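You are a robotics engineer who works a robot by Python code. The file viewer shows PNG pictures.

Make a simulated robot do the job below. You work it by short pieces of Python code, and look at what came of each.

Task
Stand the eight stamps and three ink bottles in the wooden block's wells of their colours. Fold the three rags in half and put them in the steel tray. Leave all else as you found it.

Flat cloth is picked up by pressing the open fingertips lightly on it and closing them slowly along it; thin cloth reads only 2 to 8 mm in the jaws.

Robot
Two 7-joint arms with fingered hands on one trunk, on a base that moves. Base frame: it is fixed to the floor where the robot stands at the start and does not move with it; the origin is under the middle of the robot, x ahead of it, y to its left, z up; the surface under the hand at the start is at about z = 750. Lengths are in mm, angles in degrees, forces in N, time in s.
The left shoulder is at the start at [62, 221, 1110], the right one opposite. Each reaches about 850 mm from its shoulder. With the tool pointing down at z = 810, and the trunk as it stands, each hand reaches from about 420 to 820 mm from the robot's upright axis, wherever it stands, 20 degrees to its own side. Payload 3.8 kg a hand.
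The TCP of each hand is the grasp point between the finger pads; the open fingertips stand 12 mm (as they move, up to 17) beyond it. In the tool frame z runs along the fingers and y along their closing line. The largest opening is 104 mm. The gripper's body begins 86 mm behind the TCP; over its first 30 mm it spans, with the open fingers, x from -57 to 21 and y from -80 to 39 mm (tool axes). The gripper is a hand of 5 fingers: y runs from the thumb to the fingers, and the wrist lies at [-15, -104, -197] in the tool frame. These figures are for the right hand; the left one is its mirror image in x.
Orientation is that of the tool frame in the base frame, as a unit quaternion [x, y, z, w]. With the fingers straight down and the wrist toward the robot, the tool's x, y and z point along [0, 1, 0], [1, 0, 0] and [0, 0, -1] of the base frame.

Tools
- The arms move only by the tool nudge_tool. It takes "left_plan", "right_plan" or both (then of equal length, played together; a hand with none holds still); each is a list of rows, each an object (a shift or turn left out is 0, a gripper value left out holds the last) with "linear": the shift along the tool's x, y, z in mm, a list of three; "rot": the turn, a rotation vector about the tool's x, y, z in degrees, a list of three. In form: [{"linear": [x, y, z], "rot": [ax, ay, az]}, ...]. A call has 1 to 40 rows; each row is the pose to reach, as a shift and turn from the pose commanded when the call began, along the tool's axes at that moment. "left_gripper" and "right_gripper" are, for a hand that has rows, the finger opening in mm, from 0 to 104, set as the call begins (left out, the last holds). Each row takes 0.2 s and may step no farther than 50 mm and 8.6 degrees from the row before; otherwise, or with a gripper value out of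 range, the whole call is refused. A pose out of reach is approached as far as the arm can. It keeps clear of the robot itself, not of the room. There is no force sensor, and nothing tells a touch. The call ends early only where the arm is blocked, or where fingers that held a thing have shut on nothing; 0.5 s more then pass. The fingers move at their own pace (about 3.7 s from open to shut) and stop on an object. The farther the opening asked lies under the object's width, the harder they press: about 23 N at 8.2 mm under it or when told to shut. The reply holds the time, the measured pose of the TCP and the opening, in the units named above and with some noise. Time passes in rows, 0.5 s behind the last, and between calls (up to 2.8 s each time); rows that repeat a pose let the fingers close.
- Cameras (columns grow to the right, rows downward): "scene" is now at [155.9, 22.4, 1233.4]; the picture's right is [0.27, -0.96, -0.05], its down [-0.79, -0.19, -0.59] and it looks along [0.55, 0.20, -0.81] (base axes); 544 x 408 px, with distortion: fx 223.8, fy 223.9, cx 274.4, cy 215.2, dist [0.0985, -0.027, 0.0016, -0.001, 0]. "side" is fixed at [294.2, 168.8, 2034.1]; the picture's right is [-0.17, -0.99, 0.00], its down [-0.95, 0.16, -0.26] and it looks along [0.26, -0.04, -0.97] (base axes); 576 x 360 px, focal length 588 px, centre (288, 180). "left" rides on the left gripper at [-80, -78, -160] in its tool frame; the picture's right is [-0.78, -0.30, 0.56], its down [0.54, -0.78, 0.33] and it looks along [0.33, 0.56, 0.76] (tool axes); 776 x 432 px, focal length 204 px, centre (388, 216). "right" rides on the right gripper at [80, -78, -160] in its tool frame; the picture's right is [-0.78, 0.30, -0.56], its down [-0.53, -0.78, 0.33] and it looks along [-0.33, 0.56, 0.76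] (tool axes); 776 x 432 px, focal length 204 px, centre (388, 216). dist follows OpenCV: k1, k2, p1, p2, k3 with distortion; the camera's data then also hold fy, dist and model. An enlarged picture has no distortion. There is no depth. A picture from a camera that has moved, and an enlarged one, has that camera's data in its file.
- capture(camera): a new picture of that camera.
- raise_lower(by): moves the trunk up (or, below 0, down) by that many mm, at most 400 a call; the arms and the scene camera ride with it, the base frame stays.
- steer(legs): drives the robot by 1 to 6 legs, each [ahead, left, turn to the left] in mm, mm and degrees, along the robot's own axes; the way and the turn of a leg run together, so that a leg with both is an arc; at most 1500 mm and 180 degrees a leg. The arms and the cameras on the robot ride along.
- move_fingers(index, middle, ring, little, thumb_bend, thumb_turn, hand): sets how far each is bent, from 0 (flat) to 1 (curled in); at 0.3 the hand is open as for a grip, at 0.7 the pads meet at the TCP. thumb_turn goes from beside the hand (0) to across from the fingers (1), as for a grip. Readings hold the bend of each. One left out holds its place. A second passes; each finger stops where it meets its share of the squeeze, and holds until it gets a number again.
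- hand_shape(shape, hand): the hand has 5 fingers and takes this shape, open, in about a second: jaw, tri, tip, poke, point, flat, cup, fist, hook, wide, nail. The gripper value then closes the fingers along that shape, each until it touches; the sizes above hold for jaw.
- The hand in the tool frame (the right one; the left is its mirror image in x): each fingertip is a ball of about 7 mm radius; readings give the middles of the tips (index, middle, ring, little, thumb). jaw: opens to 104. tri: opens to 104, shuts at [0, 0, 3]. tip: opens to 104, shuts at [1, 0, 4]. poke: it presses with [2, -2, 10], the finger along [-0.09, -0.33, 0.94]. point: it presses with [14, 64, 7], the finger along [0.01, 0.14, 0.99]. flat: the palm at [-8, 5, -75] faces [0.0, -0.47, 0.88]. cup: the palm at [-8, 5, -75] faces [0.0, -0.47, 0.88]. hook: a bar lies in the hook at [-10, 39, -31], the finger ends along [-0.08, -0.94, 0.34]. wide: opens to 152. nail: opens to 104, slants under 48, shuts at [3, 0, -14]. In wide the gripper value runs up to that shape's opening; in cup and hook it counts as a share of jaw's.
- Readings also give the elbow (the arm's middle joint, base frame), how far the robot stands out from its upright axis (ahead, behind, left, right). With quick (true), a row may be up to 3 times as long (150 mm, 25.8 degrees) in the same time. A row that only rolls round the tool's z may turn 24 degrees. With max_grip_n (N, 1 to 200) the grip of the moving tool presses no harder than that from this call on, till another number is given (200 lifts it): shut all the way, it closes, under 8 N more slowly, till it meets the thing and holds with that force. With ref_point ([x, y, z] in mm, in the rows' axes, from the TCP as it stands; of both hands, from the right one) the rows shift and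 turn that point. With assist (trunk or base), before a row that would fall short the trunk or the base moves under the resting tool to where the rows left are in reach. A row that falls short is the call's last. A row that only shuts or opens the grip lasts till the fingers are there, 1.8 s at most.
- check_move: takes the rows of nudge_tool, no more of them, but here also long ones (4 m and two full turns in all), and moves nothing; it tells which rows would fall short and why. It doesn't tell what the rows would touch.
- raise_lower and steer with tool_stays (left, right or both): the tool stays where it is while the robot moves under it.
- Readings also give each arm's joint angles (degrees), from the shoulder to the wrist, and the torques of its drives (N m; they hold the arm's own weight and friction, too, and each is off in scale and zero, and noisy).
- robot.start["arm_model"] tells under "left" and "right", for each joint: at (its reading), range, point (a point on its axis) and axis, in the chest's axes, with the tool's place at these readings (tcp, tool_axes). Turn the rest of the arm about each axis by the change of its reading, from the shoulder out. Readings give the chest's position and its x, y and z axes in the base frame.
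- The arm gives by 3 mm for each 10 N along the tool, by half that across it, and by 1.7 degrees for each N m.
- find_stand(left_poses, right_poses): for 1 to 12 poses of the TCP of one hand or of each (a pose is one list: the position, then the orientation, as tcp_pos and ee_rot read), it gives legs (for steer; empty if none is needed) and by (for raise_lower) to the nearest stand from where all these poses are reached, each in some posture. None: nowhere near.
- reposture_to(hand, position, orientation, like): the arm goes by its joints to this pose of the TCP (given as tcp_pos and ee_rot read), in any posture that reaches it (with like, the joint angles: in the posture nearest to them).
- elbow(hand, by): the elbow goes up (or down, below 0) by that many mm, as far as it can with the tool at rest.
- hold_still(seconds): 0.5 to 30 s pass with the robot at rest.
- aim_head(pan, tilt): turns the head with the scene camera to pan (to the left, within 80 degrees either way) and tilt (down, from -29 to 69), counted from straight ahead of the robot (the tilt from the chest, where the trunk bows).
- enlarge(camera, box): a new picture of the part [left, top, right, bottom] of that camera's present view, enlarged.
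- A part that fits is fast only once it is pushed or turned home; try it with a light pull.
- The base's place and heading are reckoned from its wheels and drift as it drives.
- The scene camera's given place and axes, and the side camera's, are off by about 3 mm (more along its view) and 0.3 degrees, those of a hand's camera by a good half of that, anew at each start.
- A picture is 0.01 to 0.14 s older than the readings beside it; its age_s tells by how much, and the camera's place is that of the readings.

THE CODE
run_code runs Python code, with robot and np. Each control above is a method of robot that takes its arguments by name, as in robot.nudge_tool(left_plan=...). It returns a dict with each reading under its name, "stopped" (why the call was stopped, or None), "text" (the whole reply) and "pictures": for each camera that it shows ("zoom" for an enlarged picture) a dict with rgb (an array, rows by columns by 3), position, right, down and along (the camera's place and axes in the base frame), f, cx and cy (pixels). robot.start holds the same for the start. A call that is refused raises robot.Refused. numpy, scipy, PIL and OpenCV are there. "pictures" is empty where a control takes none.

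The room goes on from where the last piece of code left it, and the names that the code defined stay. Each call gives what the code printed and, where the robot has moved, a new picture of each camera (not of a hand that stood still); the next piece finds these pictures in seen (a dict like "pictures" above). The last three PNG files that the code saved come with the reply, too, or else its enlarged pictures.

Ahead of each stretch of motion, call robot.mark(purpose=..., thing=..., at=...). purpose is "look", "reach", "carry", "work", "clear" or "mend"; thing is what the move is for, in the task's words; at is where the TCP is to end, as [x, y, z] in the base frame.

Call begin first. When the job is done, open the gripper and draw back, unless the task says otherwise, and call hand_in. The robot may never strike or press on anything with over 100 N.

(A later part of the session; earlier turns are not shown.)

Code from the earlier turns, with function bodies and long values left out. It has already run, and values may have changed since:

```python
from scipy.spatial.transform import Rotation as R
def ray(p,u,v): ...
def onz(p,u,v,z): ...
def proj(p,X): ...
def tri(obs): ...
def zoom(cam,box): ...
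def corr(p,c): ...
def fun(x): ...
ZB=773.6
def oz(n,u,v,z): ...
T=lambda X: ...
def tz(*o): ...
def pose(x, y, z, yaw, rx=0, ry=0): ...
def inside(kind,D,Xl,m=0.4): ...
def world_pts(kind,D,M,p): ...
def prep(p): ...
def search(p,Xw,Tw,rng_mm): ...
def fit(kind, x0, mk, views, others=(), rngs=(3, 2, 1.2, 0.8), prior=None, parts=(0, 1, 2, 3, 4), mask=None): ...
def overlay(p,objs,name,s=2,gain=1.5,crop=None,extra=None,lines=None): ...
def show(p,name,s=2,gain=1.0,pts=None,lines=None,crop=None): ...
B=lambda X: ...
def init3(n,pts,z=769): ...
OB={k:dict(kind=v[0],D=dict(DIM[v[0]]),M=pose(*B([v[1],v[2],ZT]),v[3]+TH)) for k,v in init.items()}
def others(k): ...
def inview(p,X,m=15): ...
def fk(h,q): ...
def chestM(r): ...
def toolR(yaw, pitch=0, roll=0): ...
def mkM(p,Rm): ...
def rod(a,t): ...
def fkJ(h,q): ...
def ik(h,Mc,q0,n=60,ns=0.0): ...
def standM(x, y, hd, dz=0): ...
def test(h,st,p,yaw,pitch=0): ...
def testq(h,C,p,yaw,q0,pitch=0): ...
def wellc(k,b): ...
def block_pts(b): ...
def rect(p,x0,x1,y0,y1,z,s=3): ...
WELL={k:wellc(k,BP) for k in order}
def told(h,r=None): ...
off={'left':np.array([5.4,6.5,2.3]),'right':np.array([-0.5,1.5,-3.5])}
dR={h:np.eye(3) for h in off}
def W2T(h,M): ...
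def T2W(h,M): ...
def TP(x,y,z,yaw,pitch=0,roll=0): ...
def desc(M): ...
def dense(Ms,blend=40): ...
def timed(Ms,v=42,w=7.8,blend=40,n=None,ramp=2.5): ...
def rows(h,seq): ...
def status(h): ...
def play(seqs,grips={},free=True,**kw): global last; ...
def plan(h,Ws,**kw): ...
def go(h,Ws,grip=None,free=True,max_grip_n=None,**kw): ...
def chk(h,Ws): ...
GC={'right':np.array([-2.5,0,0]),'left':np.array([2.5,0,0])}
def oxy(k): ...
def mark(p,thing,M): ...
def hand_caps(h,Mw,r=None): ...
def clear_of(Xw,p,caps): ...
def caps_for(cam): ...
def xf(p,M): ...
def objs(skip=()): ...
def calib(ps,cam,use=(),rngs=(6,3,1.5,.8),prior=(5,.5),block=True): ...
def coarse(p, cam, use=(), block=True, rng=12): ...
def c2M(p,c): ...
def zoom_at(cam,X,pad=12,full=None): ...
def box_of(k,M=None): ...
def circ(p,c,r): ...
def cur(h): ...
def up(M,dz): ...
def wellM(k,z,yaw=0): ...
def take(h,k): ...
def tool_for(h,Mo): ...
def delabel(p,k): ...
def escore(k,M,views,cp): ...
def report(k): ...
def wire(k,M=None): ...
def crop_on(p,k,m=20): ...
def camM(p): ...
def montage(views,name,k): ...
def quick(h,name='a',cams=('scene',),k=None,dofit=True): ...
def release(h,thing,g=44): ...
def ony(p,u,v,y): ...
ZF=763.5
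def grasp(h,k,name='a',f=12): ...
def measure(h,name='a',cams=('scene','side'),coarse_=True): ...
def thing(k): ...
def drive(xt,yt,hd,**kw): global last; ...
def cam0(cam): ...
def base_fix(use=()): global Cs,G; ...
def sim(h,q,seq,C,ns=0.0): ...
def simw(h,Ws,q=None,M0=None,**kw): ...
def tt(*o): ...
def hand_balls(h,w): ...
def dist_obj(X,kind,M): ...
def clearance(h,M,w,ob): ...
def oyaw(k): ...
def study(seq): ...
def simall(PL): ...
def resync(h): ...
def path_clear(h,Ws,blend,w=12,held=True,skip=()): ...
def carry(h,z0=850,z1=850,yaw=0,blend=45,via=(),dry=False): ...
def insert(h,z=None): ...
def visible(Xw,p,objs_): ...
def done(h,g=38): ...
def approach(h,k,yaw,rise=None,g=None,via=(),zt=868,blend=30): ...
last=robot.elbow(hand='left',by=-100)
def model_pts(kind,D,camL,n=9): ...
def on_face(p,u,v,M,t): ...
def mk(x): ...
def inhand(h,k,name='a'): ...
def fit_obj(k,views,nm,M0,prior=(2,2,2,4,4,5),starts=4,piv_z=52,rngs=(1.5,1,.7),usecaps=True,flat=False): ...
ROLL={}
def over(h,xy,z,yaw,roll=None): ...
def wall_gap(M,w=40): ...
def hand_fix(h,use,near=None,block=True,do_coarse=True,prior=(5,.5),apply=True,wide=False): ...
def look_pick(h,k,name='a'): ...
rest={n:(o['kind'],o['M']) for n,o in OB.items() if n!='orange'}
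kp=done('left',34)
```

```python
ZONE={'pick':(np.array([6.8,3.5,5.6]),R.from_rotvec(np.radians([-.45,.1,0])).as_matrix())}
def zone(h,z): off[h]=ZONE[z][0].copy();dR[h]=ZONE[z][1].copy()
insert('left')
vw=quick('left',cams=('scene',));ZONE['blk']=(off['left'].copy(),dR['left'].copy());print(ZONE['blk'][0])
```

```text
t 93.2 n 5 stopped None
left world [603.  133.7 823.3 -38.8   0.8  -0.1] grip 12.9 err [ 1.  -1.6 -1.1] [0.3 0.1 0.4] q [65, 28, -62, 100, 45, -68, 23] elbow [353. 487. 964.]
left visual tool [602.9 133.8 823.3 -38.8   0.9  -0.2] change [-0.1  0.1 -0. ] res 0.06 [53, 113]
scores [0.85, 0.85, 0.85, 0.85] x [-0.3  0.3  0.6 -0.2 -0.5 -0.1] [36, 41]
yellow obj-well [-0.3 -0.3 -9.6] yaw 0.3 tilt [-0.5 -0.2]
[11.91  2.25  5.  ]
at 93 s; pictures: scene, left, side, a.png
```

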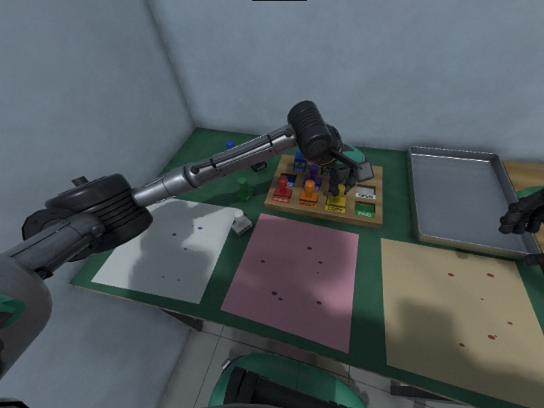

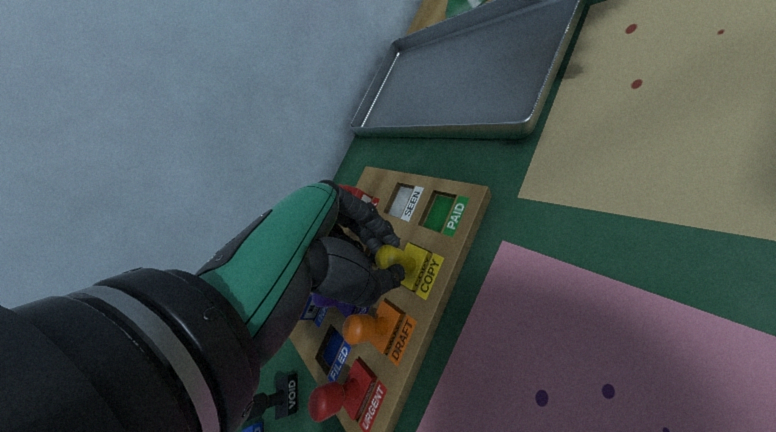

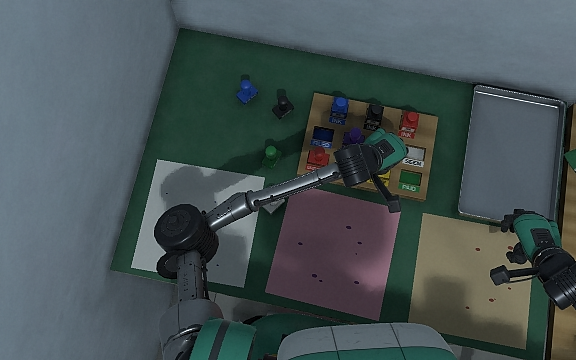

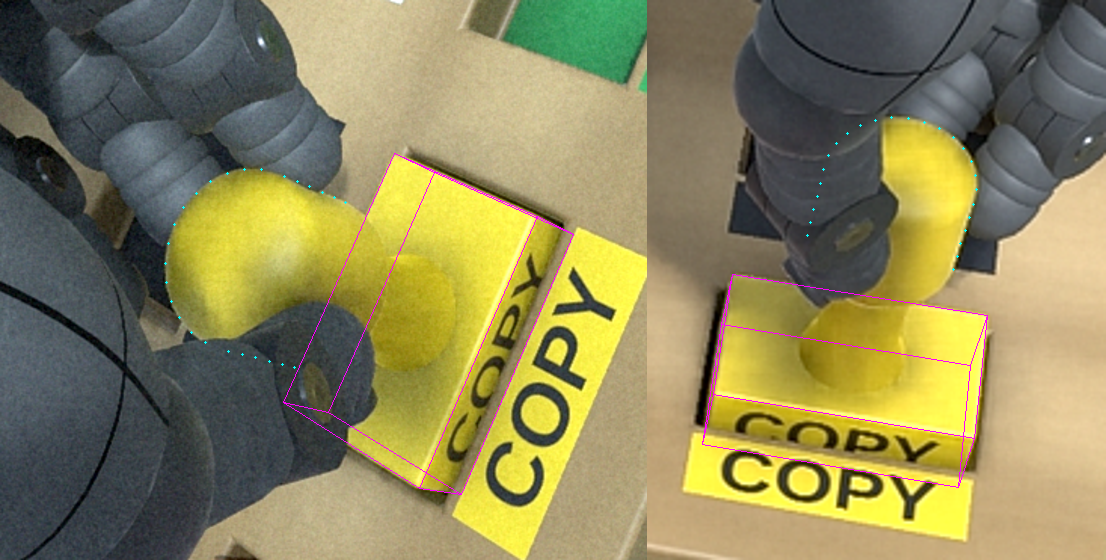

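```python
def verify(kp,name='b'):
    vw=quick(None,name=name,cams=('scene','side'),k=kp);OB[kp]['M']=wellM(kp,ZF)
kp=done('left',38);zone('left','pick')
if approach('left','blue',14,rise=50): ps=look_pick('left','blue')
verify(kp)
```

```text
t 94.6 n 1 stopped None
left world [603.  133.9 823.8 -38.8   1.   -0.3] grip 37.1 err [ 1.2 -1.5 -0.6] [0.2 0.  0.4] q [65, 28, -62, 100, 45, -68, 23] elbow [353. 487. 964.]
clearance ((np.float64(5.595145564319591), 'yellow', array([606.5, 135.5, 823.8])), 6, 17)
  q [ 65.  45. -50.  77.  40. -66.  40.] maxerr 0.1 minmargin 41 elbow [320. 561. 993.] y range 488.0 567.0 zmin 967.0 wrist [ 633.  463. 1013.]
t 97.7 n 13 stopped None
left world [735.2 468.5 842.7  14.5   0.3   0.1] grip 37.4 err [0.8 0.  0.7] [-0.  -0.3  0.5] q [67, 46, -50, 78, 41, -69, 40] elbow [ 321.  566. 1005.]
left visual tool [734.1 466.9 842.4  14.3   0.2   0.2] change [-1.2 -1.6 -0.3] res 0.15 [148, 341, 281]
off [8.49 4.6  5.93] [-0.44 -0.04 -0.15]
scores [0.86, 0.86, 0.86, 0.86] x [-0.5 -0.4  0.1  0.1  0.3  1.4] [65, 62]
yellow obj-well [ -0.5  -0.6 -10. ] yaw 1.4 tilt [0.3 0. ]
at 98 s; pictures: scene, left, side, a.png, b.png
```

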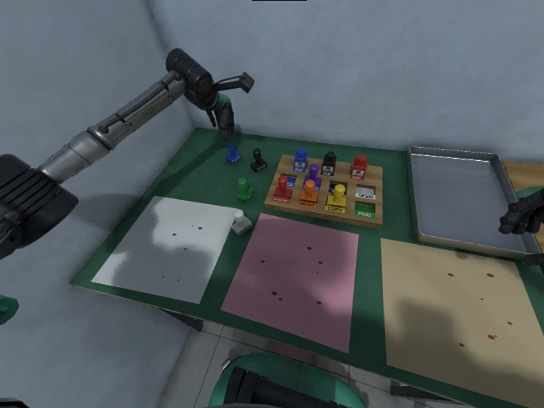

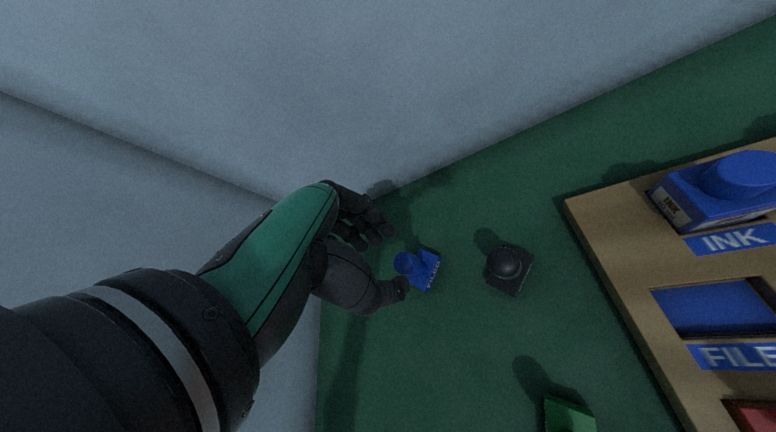

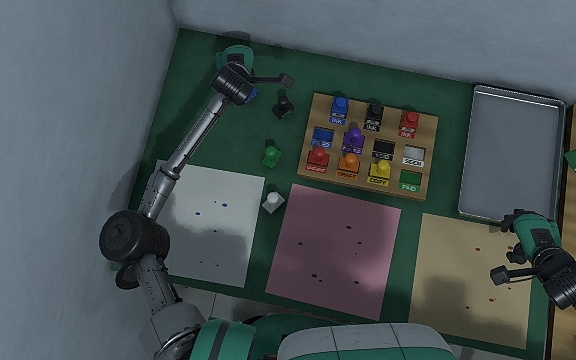

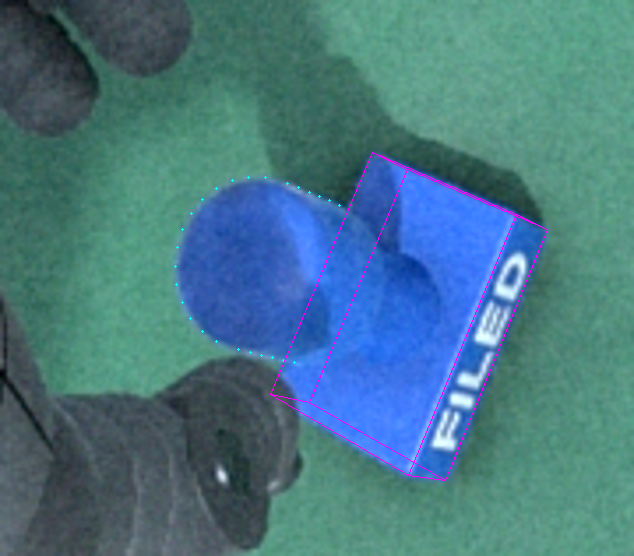

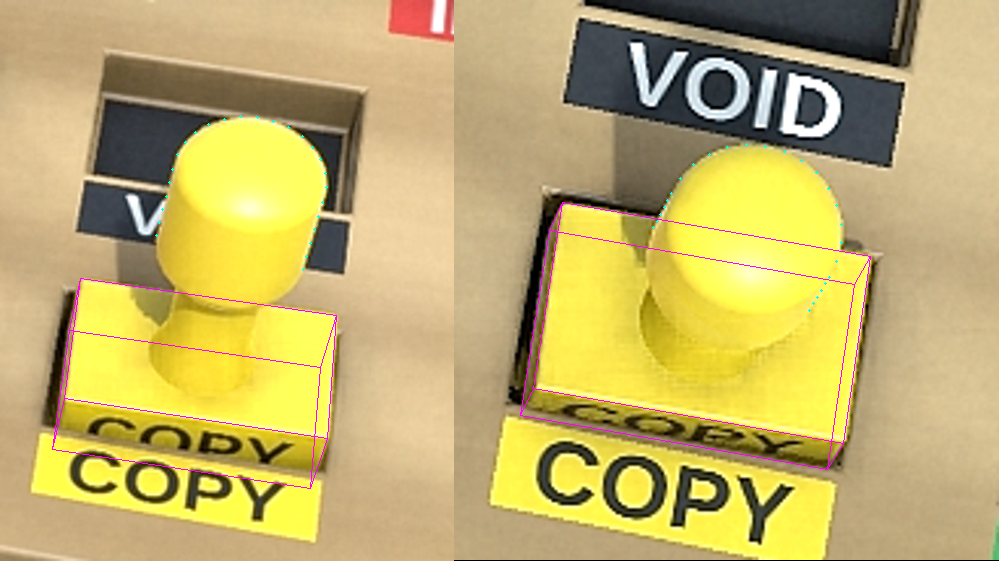

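```python
GC['left']=np.array([4.3,-0.7,0])
grasp('left','blue',name='b',f=12)
ZONE['pick']=(off['left'].copy(),dR['left'].copy());zone('left','blk')
if 8<last['left_grip_width']<22 and carry('left',845,835,blend=[30,30]): vw=measure('left')
```

```text
t 98.8 n 3 stopped None
left world [734.1 467.4 811.1  14.2  -0.2   0.1] grip 37.4 err [-0.7 -0.4 -0.4] [ 0.2  0.2 -0.1] q [65, 45, -50, 76, 40, -66, 40] elbow [318. 563. 995.]
t 100.4 n 1 stopped None
left world [734.  467.4 811.3  14.2  -0.2   0.1] grip 15.6 err [-0.8 -0.3 -0.2] [ 0.2  0.2 -0.1] q [65, 45, -50, 76, 40, -66, 40] elbow [318. 563. 995.]
[[-7.1, 13.6, 4.3], [11.0, 16.3, 3.9], [28.3, 9.2, 0.5], [42.3, 11.1, -11.6], [0.0, -16.7, 2.8]]
scores [0.81, 0.8, 0.8, 0.8, 0.8] x [ 0.7  0.4  0.  -0.   0.  -1.9] [59]
knob in tool [5.2 0.7 6.1]
clearance ((np.float64(19.333937634698266), 'black', array([693.5, 362.2, 899.1])), 55, 25)
  q [ 65.  40. -52.  91.  62. -65.   2.] maxerr 0.1 minmargin 40 elbow [333. 542. 986.] y range 542.0 568.0 zmin 986.0 wrist [ 599.  356. 1043.]
t 103.3 n 12 stopped None
left world [662.7 274.8 840.8 -38.4  -0.    0.1] grip 15.6 err [-0.8 -0.3  0.1] [-0.1 -0.  -0.3] q [66, 41, -53, 91, 62, -65, 2] elbow [331. 544. 987.]
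left visual tool [663.7 274.3 839.6 -38.4  -0.2   0.1] change [ 1.  -0.4 -1.2] res 0.07 [74, 219]
left visual tool [663.8 274.3 839.6 -38.4  -0.3   0.1] change [ 0.1 -0.  -0. ] res 0.06 [76, 219]
scores [0.89, 0.89, 0.89, 0.57] x [0.1 0.7 0.7 0.7 0.7 0.8] [60, 61, 26]
blue obj-well [-0.7 -0.1  7.6] yaw 0.4 tilt [ 1.1 -0.3]
at 103 s; pictures: scene, left, side, b.png, a.png
```

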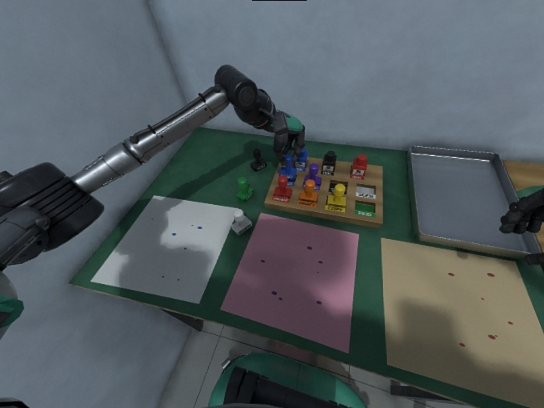

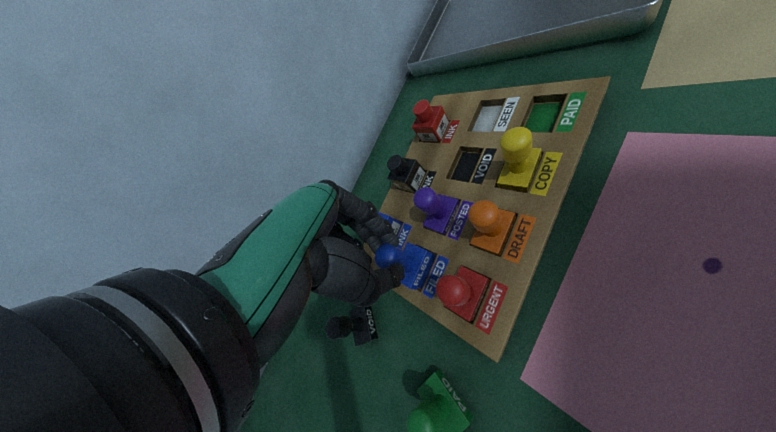

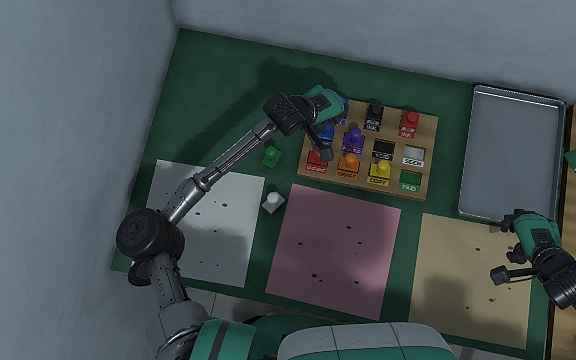

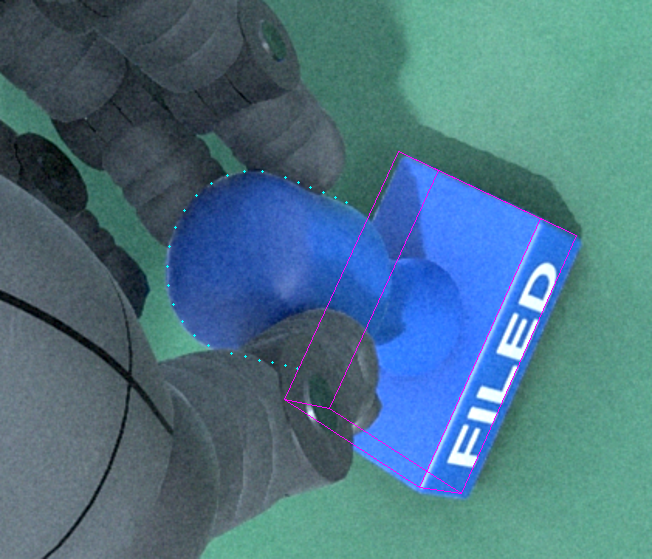

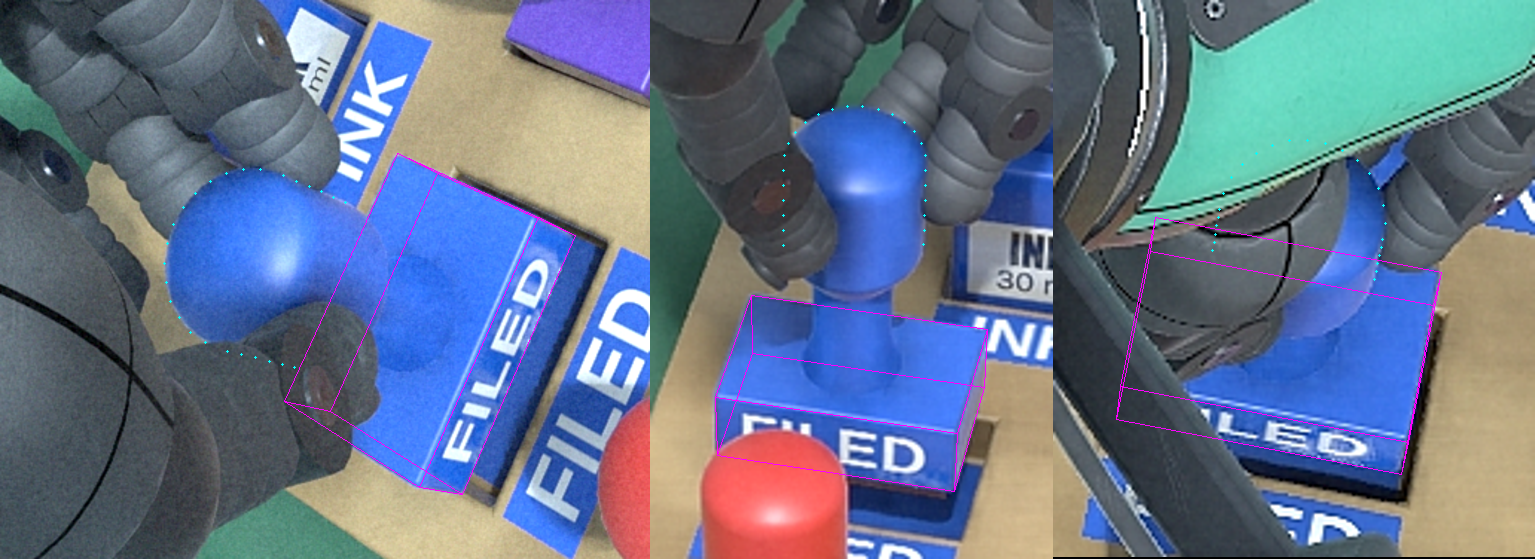

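```python
def seated(k): d=T(OB[k]['M'][:3,3])-[*WELL[k],ZB]; return d[2]<-8.3 and np.degrees(np.arccos(OB[k]['M'][2,2]))<3.5
insert('left')
vw=quick('left',name='c',cams=('scene',))
if seated('blue'):
    kp=done('left',36);zone('left','pick')
    if approach('left','black',5,rise=45,zt=862): ps=look_pick('left','black')
    verify(kp)
```

```text
t 104.7 n 5 stopped None
left world [662.6 275.3 821.8 -38.9   0.7  -0.2] grip 15.6 err [-1.2  0.6  0.1] [ 0.1  0.1 -0.1] q [63, 41, -53, 92, 61, -62, 1] elbow [324. 547. 980.]
left visual tool [662.2 275.1 821.8 -38.8   0.8  -0.2] change [-0.4 -0.2  0.1] res 0.02 [70, 208]
scores [0.91, 0.91, 0.85, 0.79] x [-0.  -0.2  0.3  0.2 -1.2  1.1] [36, 34]
blue obj-well [-0.2  0.8 -9.8] yaw 1.0 tilt [-1.  -0.6]
t 106.1 n 1 stopped None
left world [662.3 275.  821.5 -38.8   0.7  -0.1] grip 35.7 err [-1.1  0.5 -0.2] [ 0.2  0.1 -0.1] q [63, 41, -53, 92, 61, -62, 1] elbow [324. 546. 980.]
clearance ((np.float64(4.090148687329712), 'blue', array([666.9, 274.7, 822. ])), 4, 17)
  q [ 64.  42. -52.  85.  38. -69.  41.] maxerr 0.1 minmargin 42 elbow [326. 548. 983.] y range 545.0 555.0 zmin 982.0 wrist [ 613.  390. 1014.]
t 108.3 n 9 stopped None
left world [713.6 377.2 842.3   4.9  -0.2  -0. ] grip 35.7 err [-0.5 -0.   0.3] [ 0.   0.2 -0.1] q [66, 42, -51, 87, 40, -72, 40] elbow [328. 551. 993.]
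left visual tool [712.9 377.3 842.    4.9  -0.3  -0.1] change [-0.7  0.2 -0.2] res 0.17 [300, 743, 540]
off [9.13 4.18 6.18] [-0.54  0.06 -0.11]
scores [0.96, 0.96, 0.96, 0.96] x [ 0.2  0.7 -0.5 -0.1 -0.1  1.1] [54, 61]
blue obj-well [  0.    0.7 -10.6] yaw 1.1 tilt [-0.1  0. ]
at 108 s; pictures: scene, left, side, c.png, a.png, b.png
```

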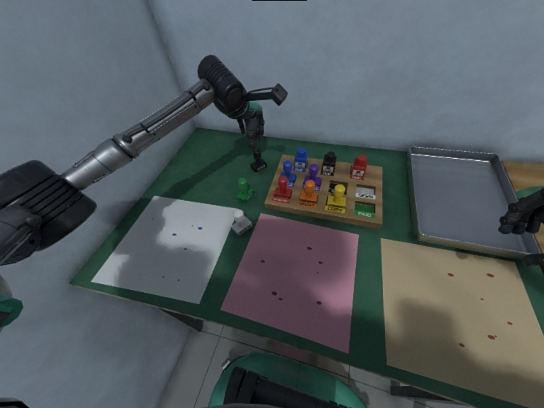

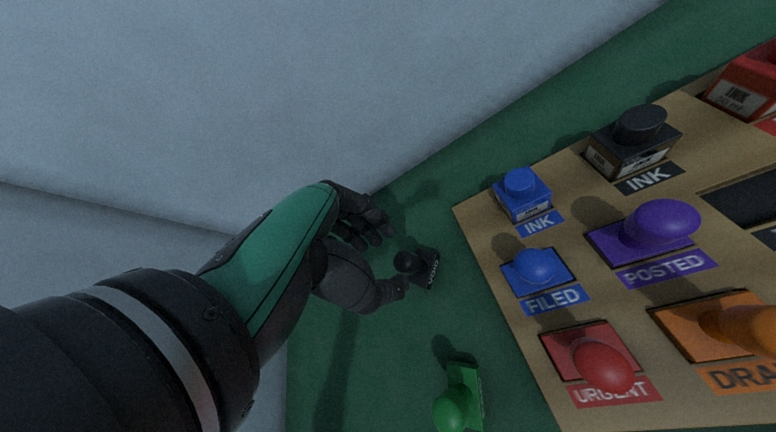

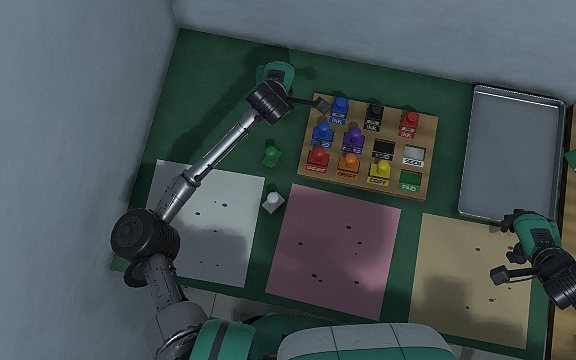

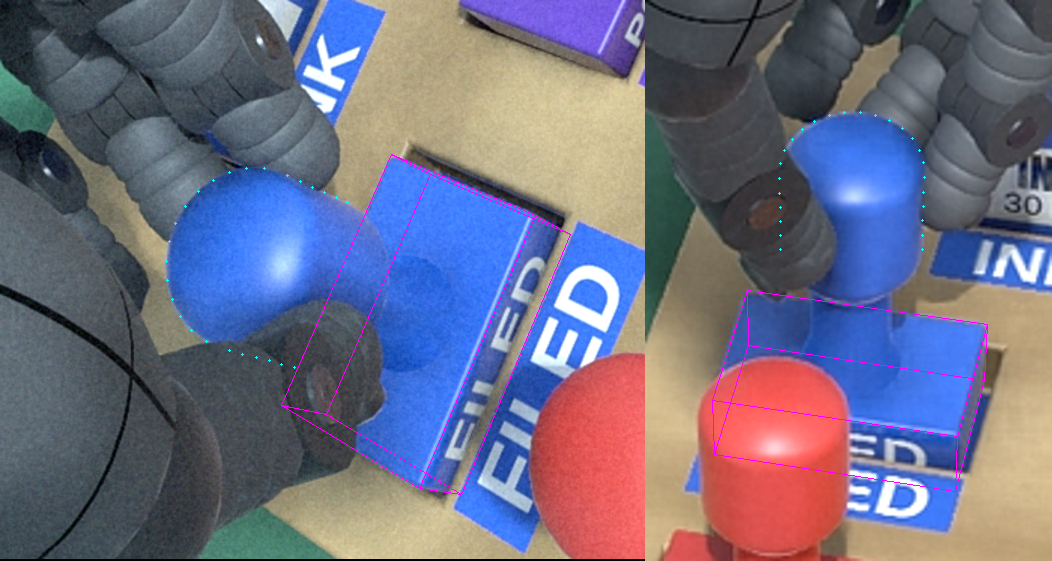

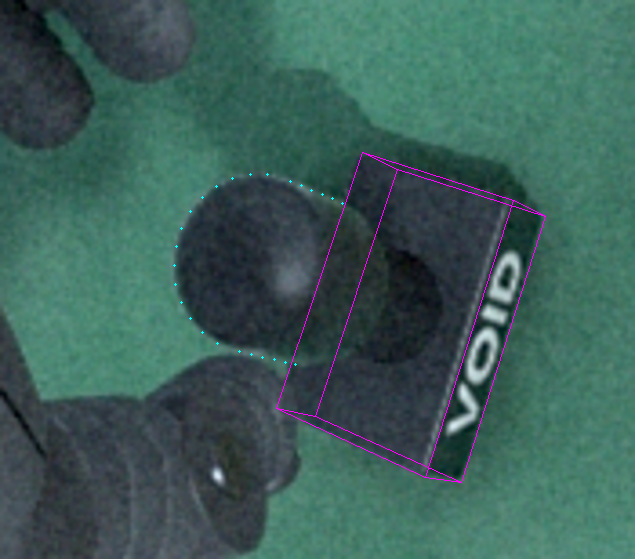

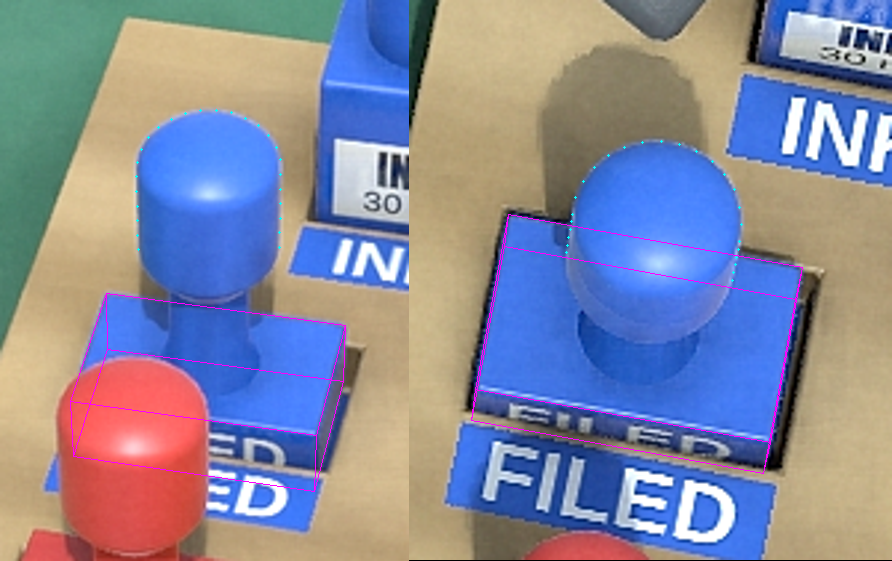

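```python
grasp('left','black',name='b',f=12)
ZONE['pick']=(off['left'].copy(),dR['left'].copy());zone('left','blk')
if 8<last['left_grip_width']<22 and carry('left',852,854,blend=[40,25]): vw=measure('left')
```

```text
t 109.3 n 3 stopped None
left world [713.9 377.5 810.8   4.7  -0.2  -0. ] grip 35.7 err [-0.1  0.2 -0.7] [ 0.1  0.2 -0.2] q [63, 41, -52, 85, 38, -69, 41] elbow [324. 548. 982.]
t 111.0 n 1 stopped None
left world [714.  377.5 811.1   4.7  -0.2  -0. ] grip 16.7 err [ 0.   0.1 -0.4] [ 0.1  0.2 -0.2] q [63, 41, -52, 85, 38, -69, 41] elbow [324. 548. 982.]
[[-6.8, 15.5, 3.6], [11.4, 16.3, 3.2], [27.6, 10.1, 0.1], [42.5, 11.4, -12.5], [-1.2, -15.8, 2.9]]
scores [0.69, 0.69, 0.69, 0.69, 0.69] x [0.7 0.1 0.  0.  0.  1.5] [52]
knob in tool [4.5 0.  5.9]
clearance ((np.float64(21.599171062875598), 'blue', array([689.4, 267.8, 912.7])), 69, 27)
  q [ 71.  21. -58.  81.  57. -66.   2.] maxerr 0.1 minmargin 36 elbow [379. 452. 983.] y range 452.0 549.0 zmin 983.0 wrist [ 612.  227. 1043.]
t 114.2 n 13 stopped None
left world [663.5 136.2 838.9 -46.4  -0.3   0.2] grip 16.0 err [-0.1  0.5 -1.6] [0.  0.1 0.1] q [71, 21, -58, 81, 57, -66, 2] elbow [376. 454. 982.]
left visual tool [663.7 135.9 838.4 -46.3  -0.4   0.2] change [ 0.2 -0.3 -0.5] res 0.1 [99, 169]
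left visual tool [663.7 135.9 838.4 -46.3  -0.4   0.2] change [-0.  -0.1  0. ] res 0.1 [98, 168]
scores [0.82, 0.82, 0.82, 0.82] x [ 1.   0.4 -0.6  0.2  1.1  0.5] [47, 65, 17]
black obj-well [-0.6  0.6  5.3] yaw 0.7 tilt [1.3 0.2]
at 114 s; pictures: scene, left, side, b.png, a.png
```

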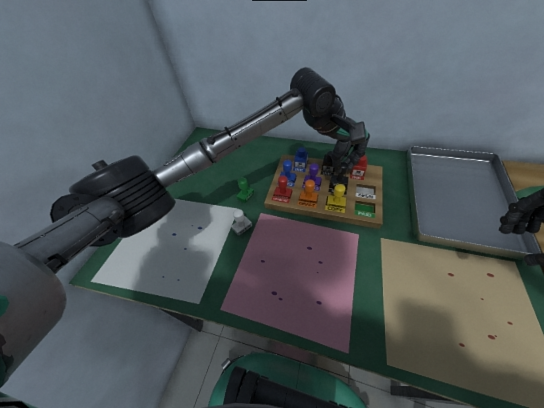

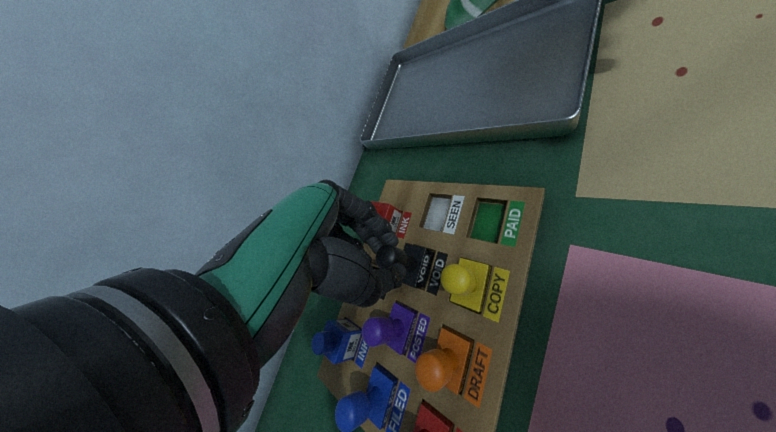

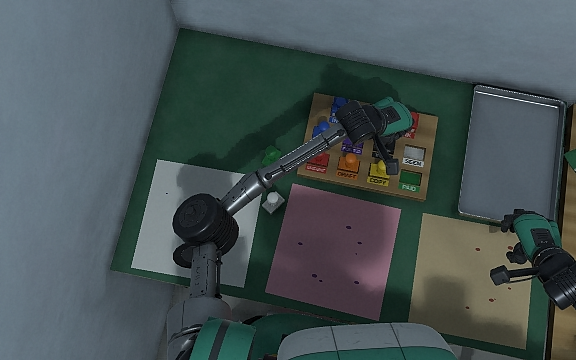

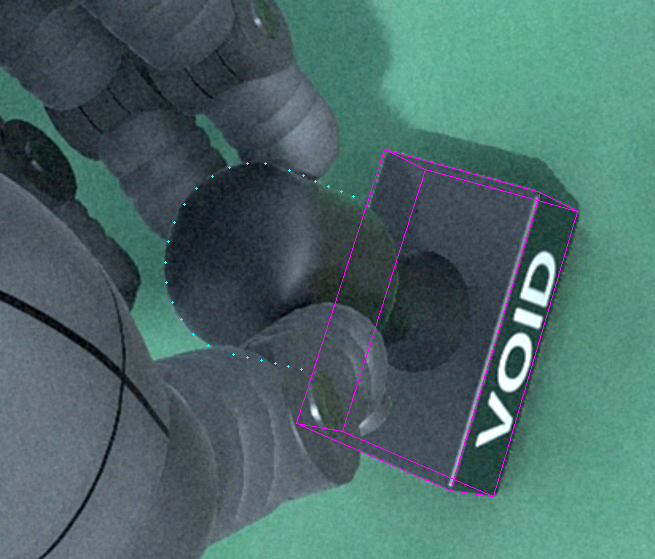

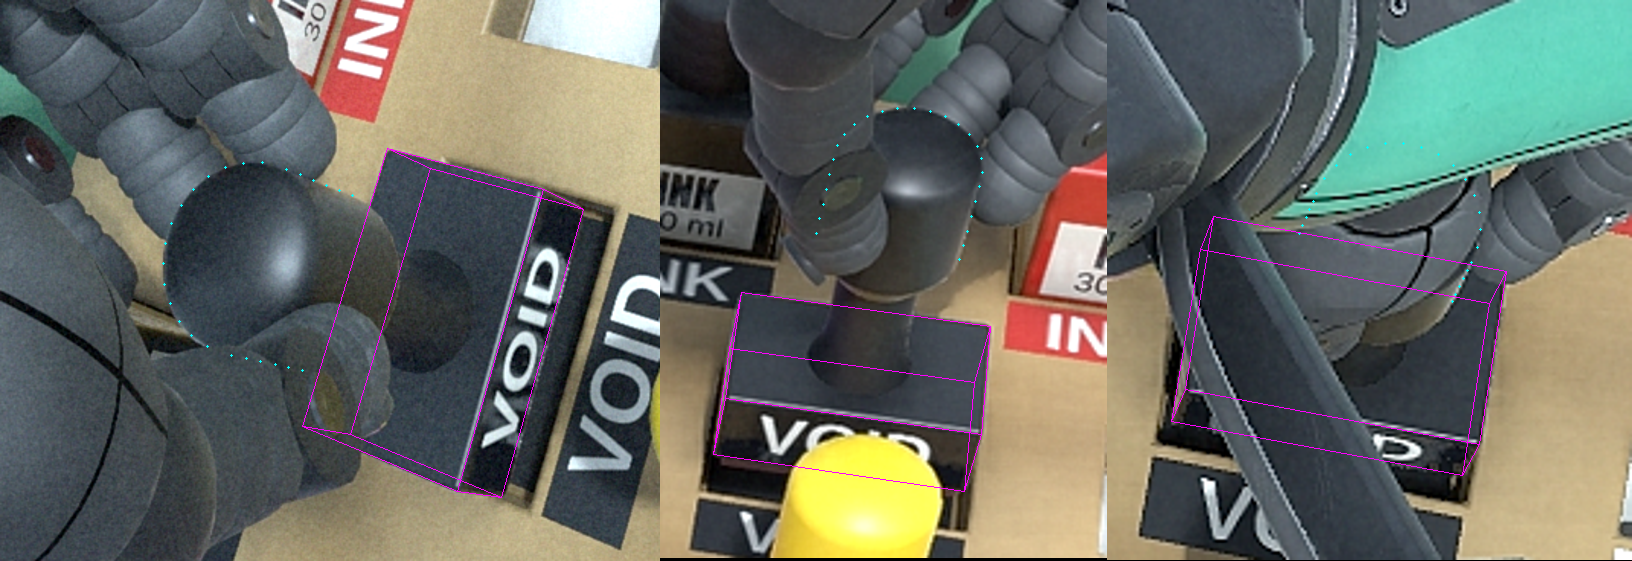

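```python
insert('left')
vw=quick('left',name='c',cams=('scene',));ZONE['blk']=(off['left'].copy(),dR['left'].copy())
if seated('black'):
    kp=done('left',36);zone('left','pick')
    if approach('left','green',33,rise=50,zt=866): ps=look_pick('left','green')
    verify(kp)
```

```text
t 115.6 n 5 stopped None
left world [662.6 134.5 823.6 -47.    0.9   0.5] grip 16.0 err [-0.6 -0.  -0.9] [ 0.1 -0.  -0. ] q [69, 22, -59, 81, 55, -64, 2] elbow [373. 455. 975.]
left visual tool [662.6 134.6 823.6 -47.    0.8   0.5] change [-0.   0.1  0. ] res 0.12 [94, 157]
scores [0.7, 0.7, 0.7, 0.7] x [ 0.   0.3  0.6 -0.4  0.8  0.4] [39, 30]
black obj-well [-1.  -0.8 -8.8] yaw 0.3 tilt [0.7 0.5]
t 116.9 n 1 stopped None
left world [662.8 134.4 823.2 -47.    0.8   0.5] grip 34.7 err [-0.4 -0.2 -1.3] [ 0.1 -0.  -0. ] q [69, 21, -59, 81, 55, -64, 2] elbow [373. 455. 975.]
clearance ((np.float64(3.403744436395275), 'black', array([666.3, 134.3, 823.8])), 3, 17)
  q [ 53.  50. -51. 113.  26. -95.  80.] maxerr 0.1 minmargin 16 elbow [281. 579. 969.] y range 454.0 580.0 zmin 969.0 wrist [ 504.  341. 1014.]
t 120.2 n 14 stopped None
left world [593.5 379.6 841.7  32.9   0.2   0.2] grip 34.7 err [-0.4  0.5 -0.3] [ 0.1 -0.3 -0.1] q [55, 50, -49, 115, 28, -98, 78] elbow [284. 582. 977.]
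left visual tool [594.4 381.  843.2  32.9   0.    0.3] change [0.8 1.4 1.5] res 0.18 [229, 743, 639]
off [7.83 3.18 4.71] [-0.62 -0.17 -0.16]
scores [0.82, 0.71, 0.7, 0.7] x [-1.3 -1.  -0.4 -0.3 -0.4  0.2] [49, 57]
black obj-well [ -0.4  -1.5 -10.5] yaw 0.2 tilt [-0.5  0.1]
at 120 s; pictures: scene, left, side, c.png, a.png, b.png
```

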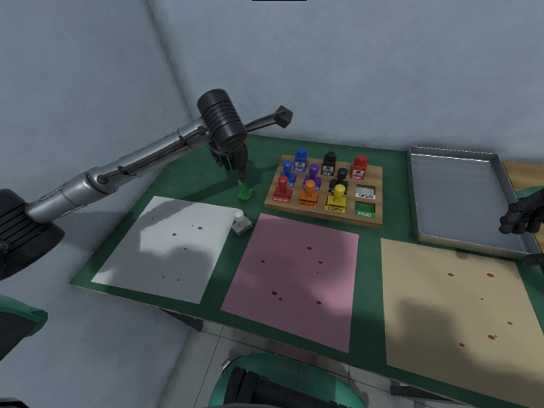

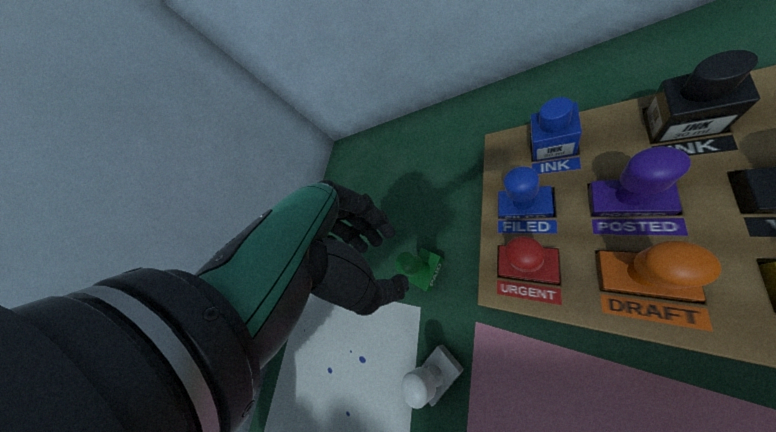

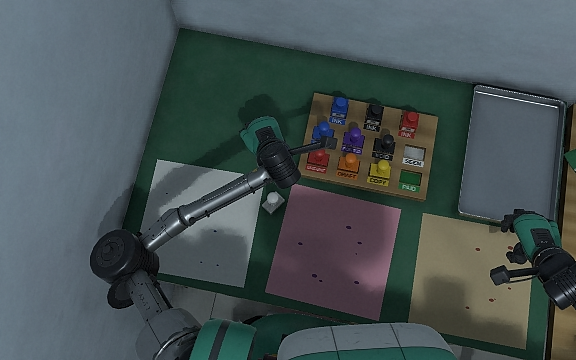

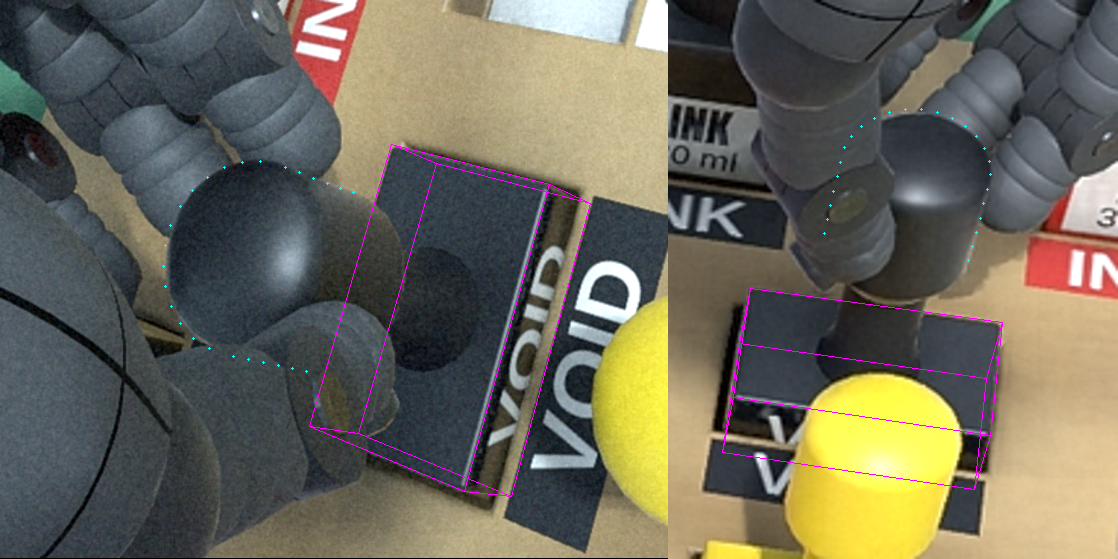

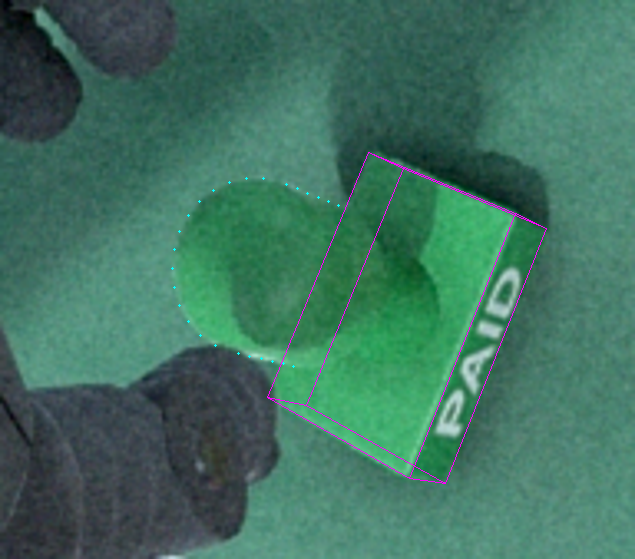

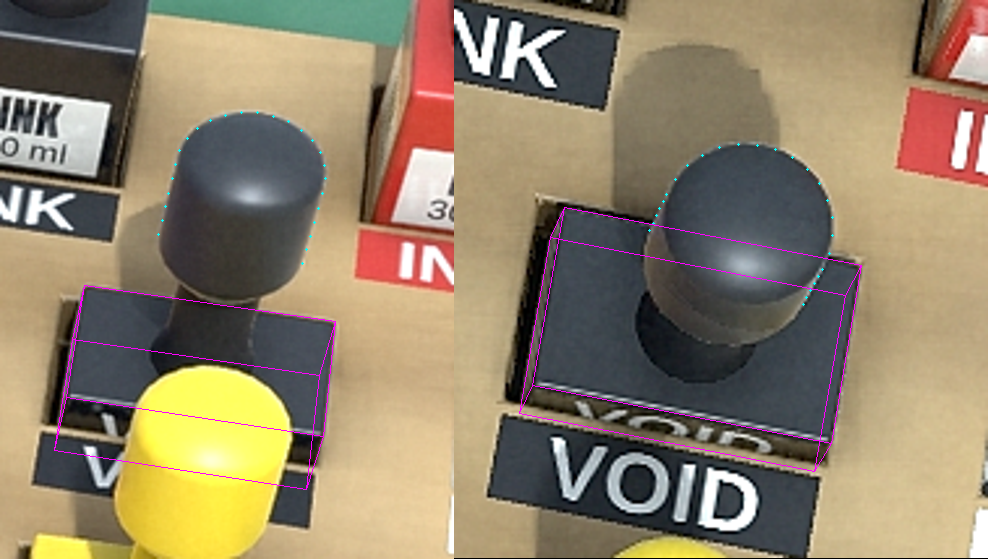

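```python
grasp('left','green',name='b',f=12)
ZONE['pick']=(off['left'].copy(),dR['left'].copy());zone('left','blk')
if 8<last['left_grip_width']<22 and carry('left',852,854,blend=[40,25]): vw=measure('left')
```

```text
t 121.2 n 3 stopped None
left world [594.5 379.3 811.2  32.7   0.   -0.2] grip 34.7 err [ 0.4 -0.1 -0.3] [-0.1  0.1 -0.1] q [52, 50, -50, 114, 25, -95, 80] elbow [278. 580. 967.]
t 122.9 n 1 stopped None
left world [594.1 379.1 811.   32.7   0.   -0.2] grip 15.6 err [ 0.  -0.2 -0.5] [-0.1  0.1 -0.1] q [52, 50, -50, 114, 25, -95, 80] elbow [278. 580. 967.]
[[-6.4, 14.7, 3.1], [11.7, 15.2, 4.7], [27.7, 9.4, 0.5], [43.2, 11.0, -12.4], [-0.4, -16.2, 3.3]]
scores [0.67, 0.66, 0.66, 0.66, 0.66] x [ 0.6 -0.4 -0.   0.   0.  -1. ] [61]
knob in tool [ 4.  -0.2  5.8]
clearance ((np.float64(20.314990178829106), 'red', array([594.1, 292.3, 911.2])), 51, 26)
  q [ 69.  16. -63.  91.  43. -72.  25.] maxerr 0.1 minmargin 10 elbow [379. 426. 969.] y range 425.0 579.0 zmin 969.0 wrist [ 542.  150. 1042.]
t 126.5 n 16 stopped None
left world [606.   65.3 840.3 -39.5  -0.3  -0.1] grip 15.0 err [ 1.  -0.9 -0.1] [-0.   0.2 -0. ] q [69, 16, -63, 91, 43, -72, 25] elbow [377. 427. 969.]
left visual tool [606.3  65.5 840.8 -39.4  -0.4   0.1] change [0.2 0.2 0.4] res 0.07 [34, 80]
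left visual tool [606.3  65.4 840.6 -39.4  -0.4   0.1] change [ 0.  -0.1 -0.1] res 0.08 [33, 81]
side [ 0.37  0.26 -0.11 -0.03  0.02  0.03] 0.02 [112, 10]
scores [0.84, 0.84, 0.83, 0.83] x [ 1.   1.  -0.6 -1.1  0.6  0. ] [57, 65, 0]
green obj-well [1.8 0.  7.6] yaw 0.1 tilt [0.4 1.1]
at 127 s; pictures: scene, left, side, b.png, a.png
```

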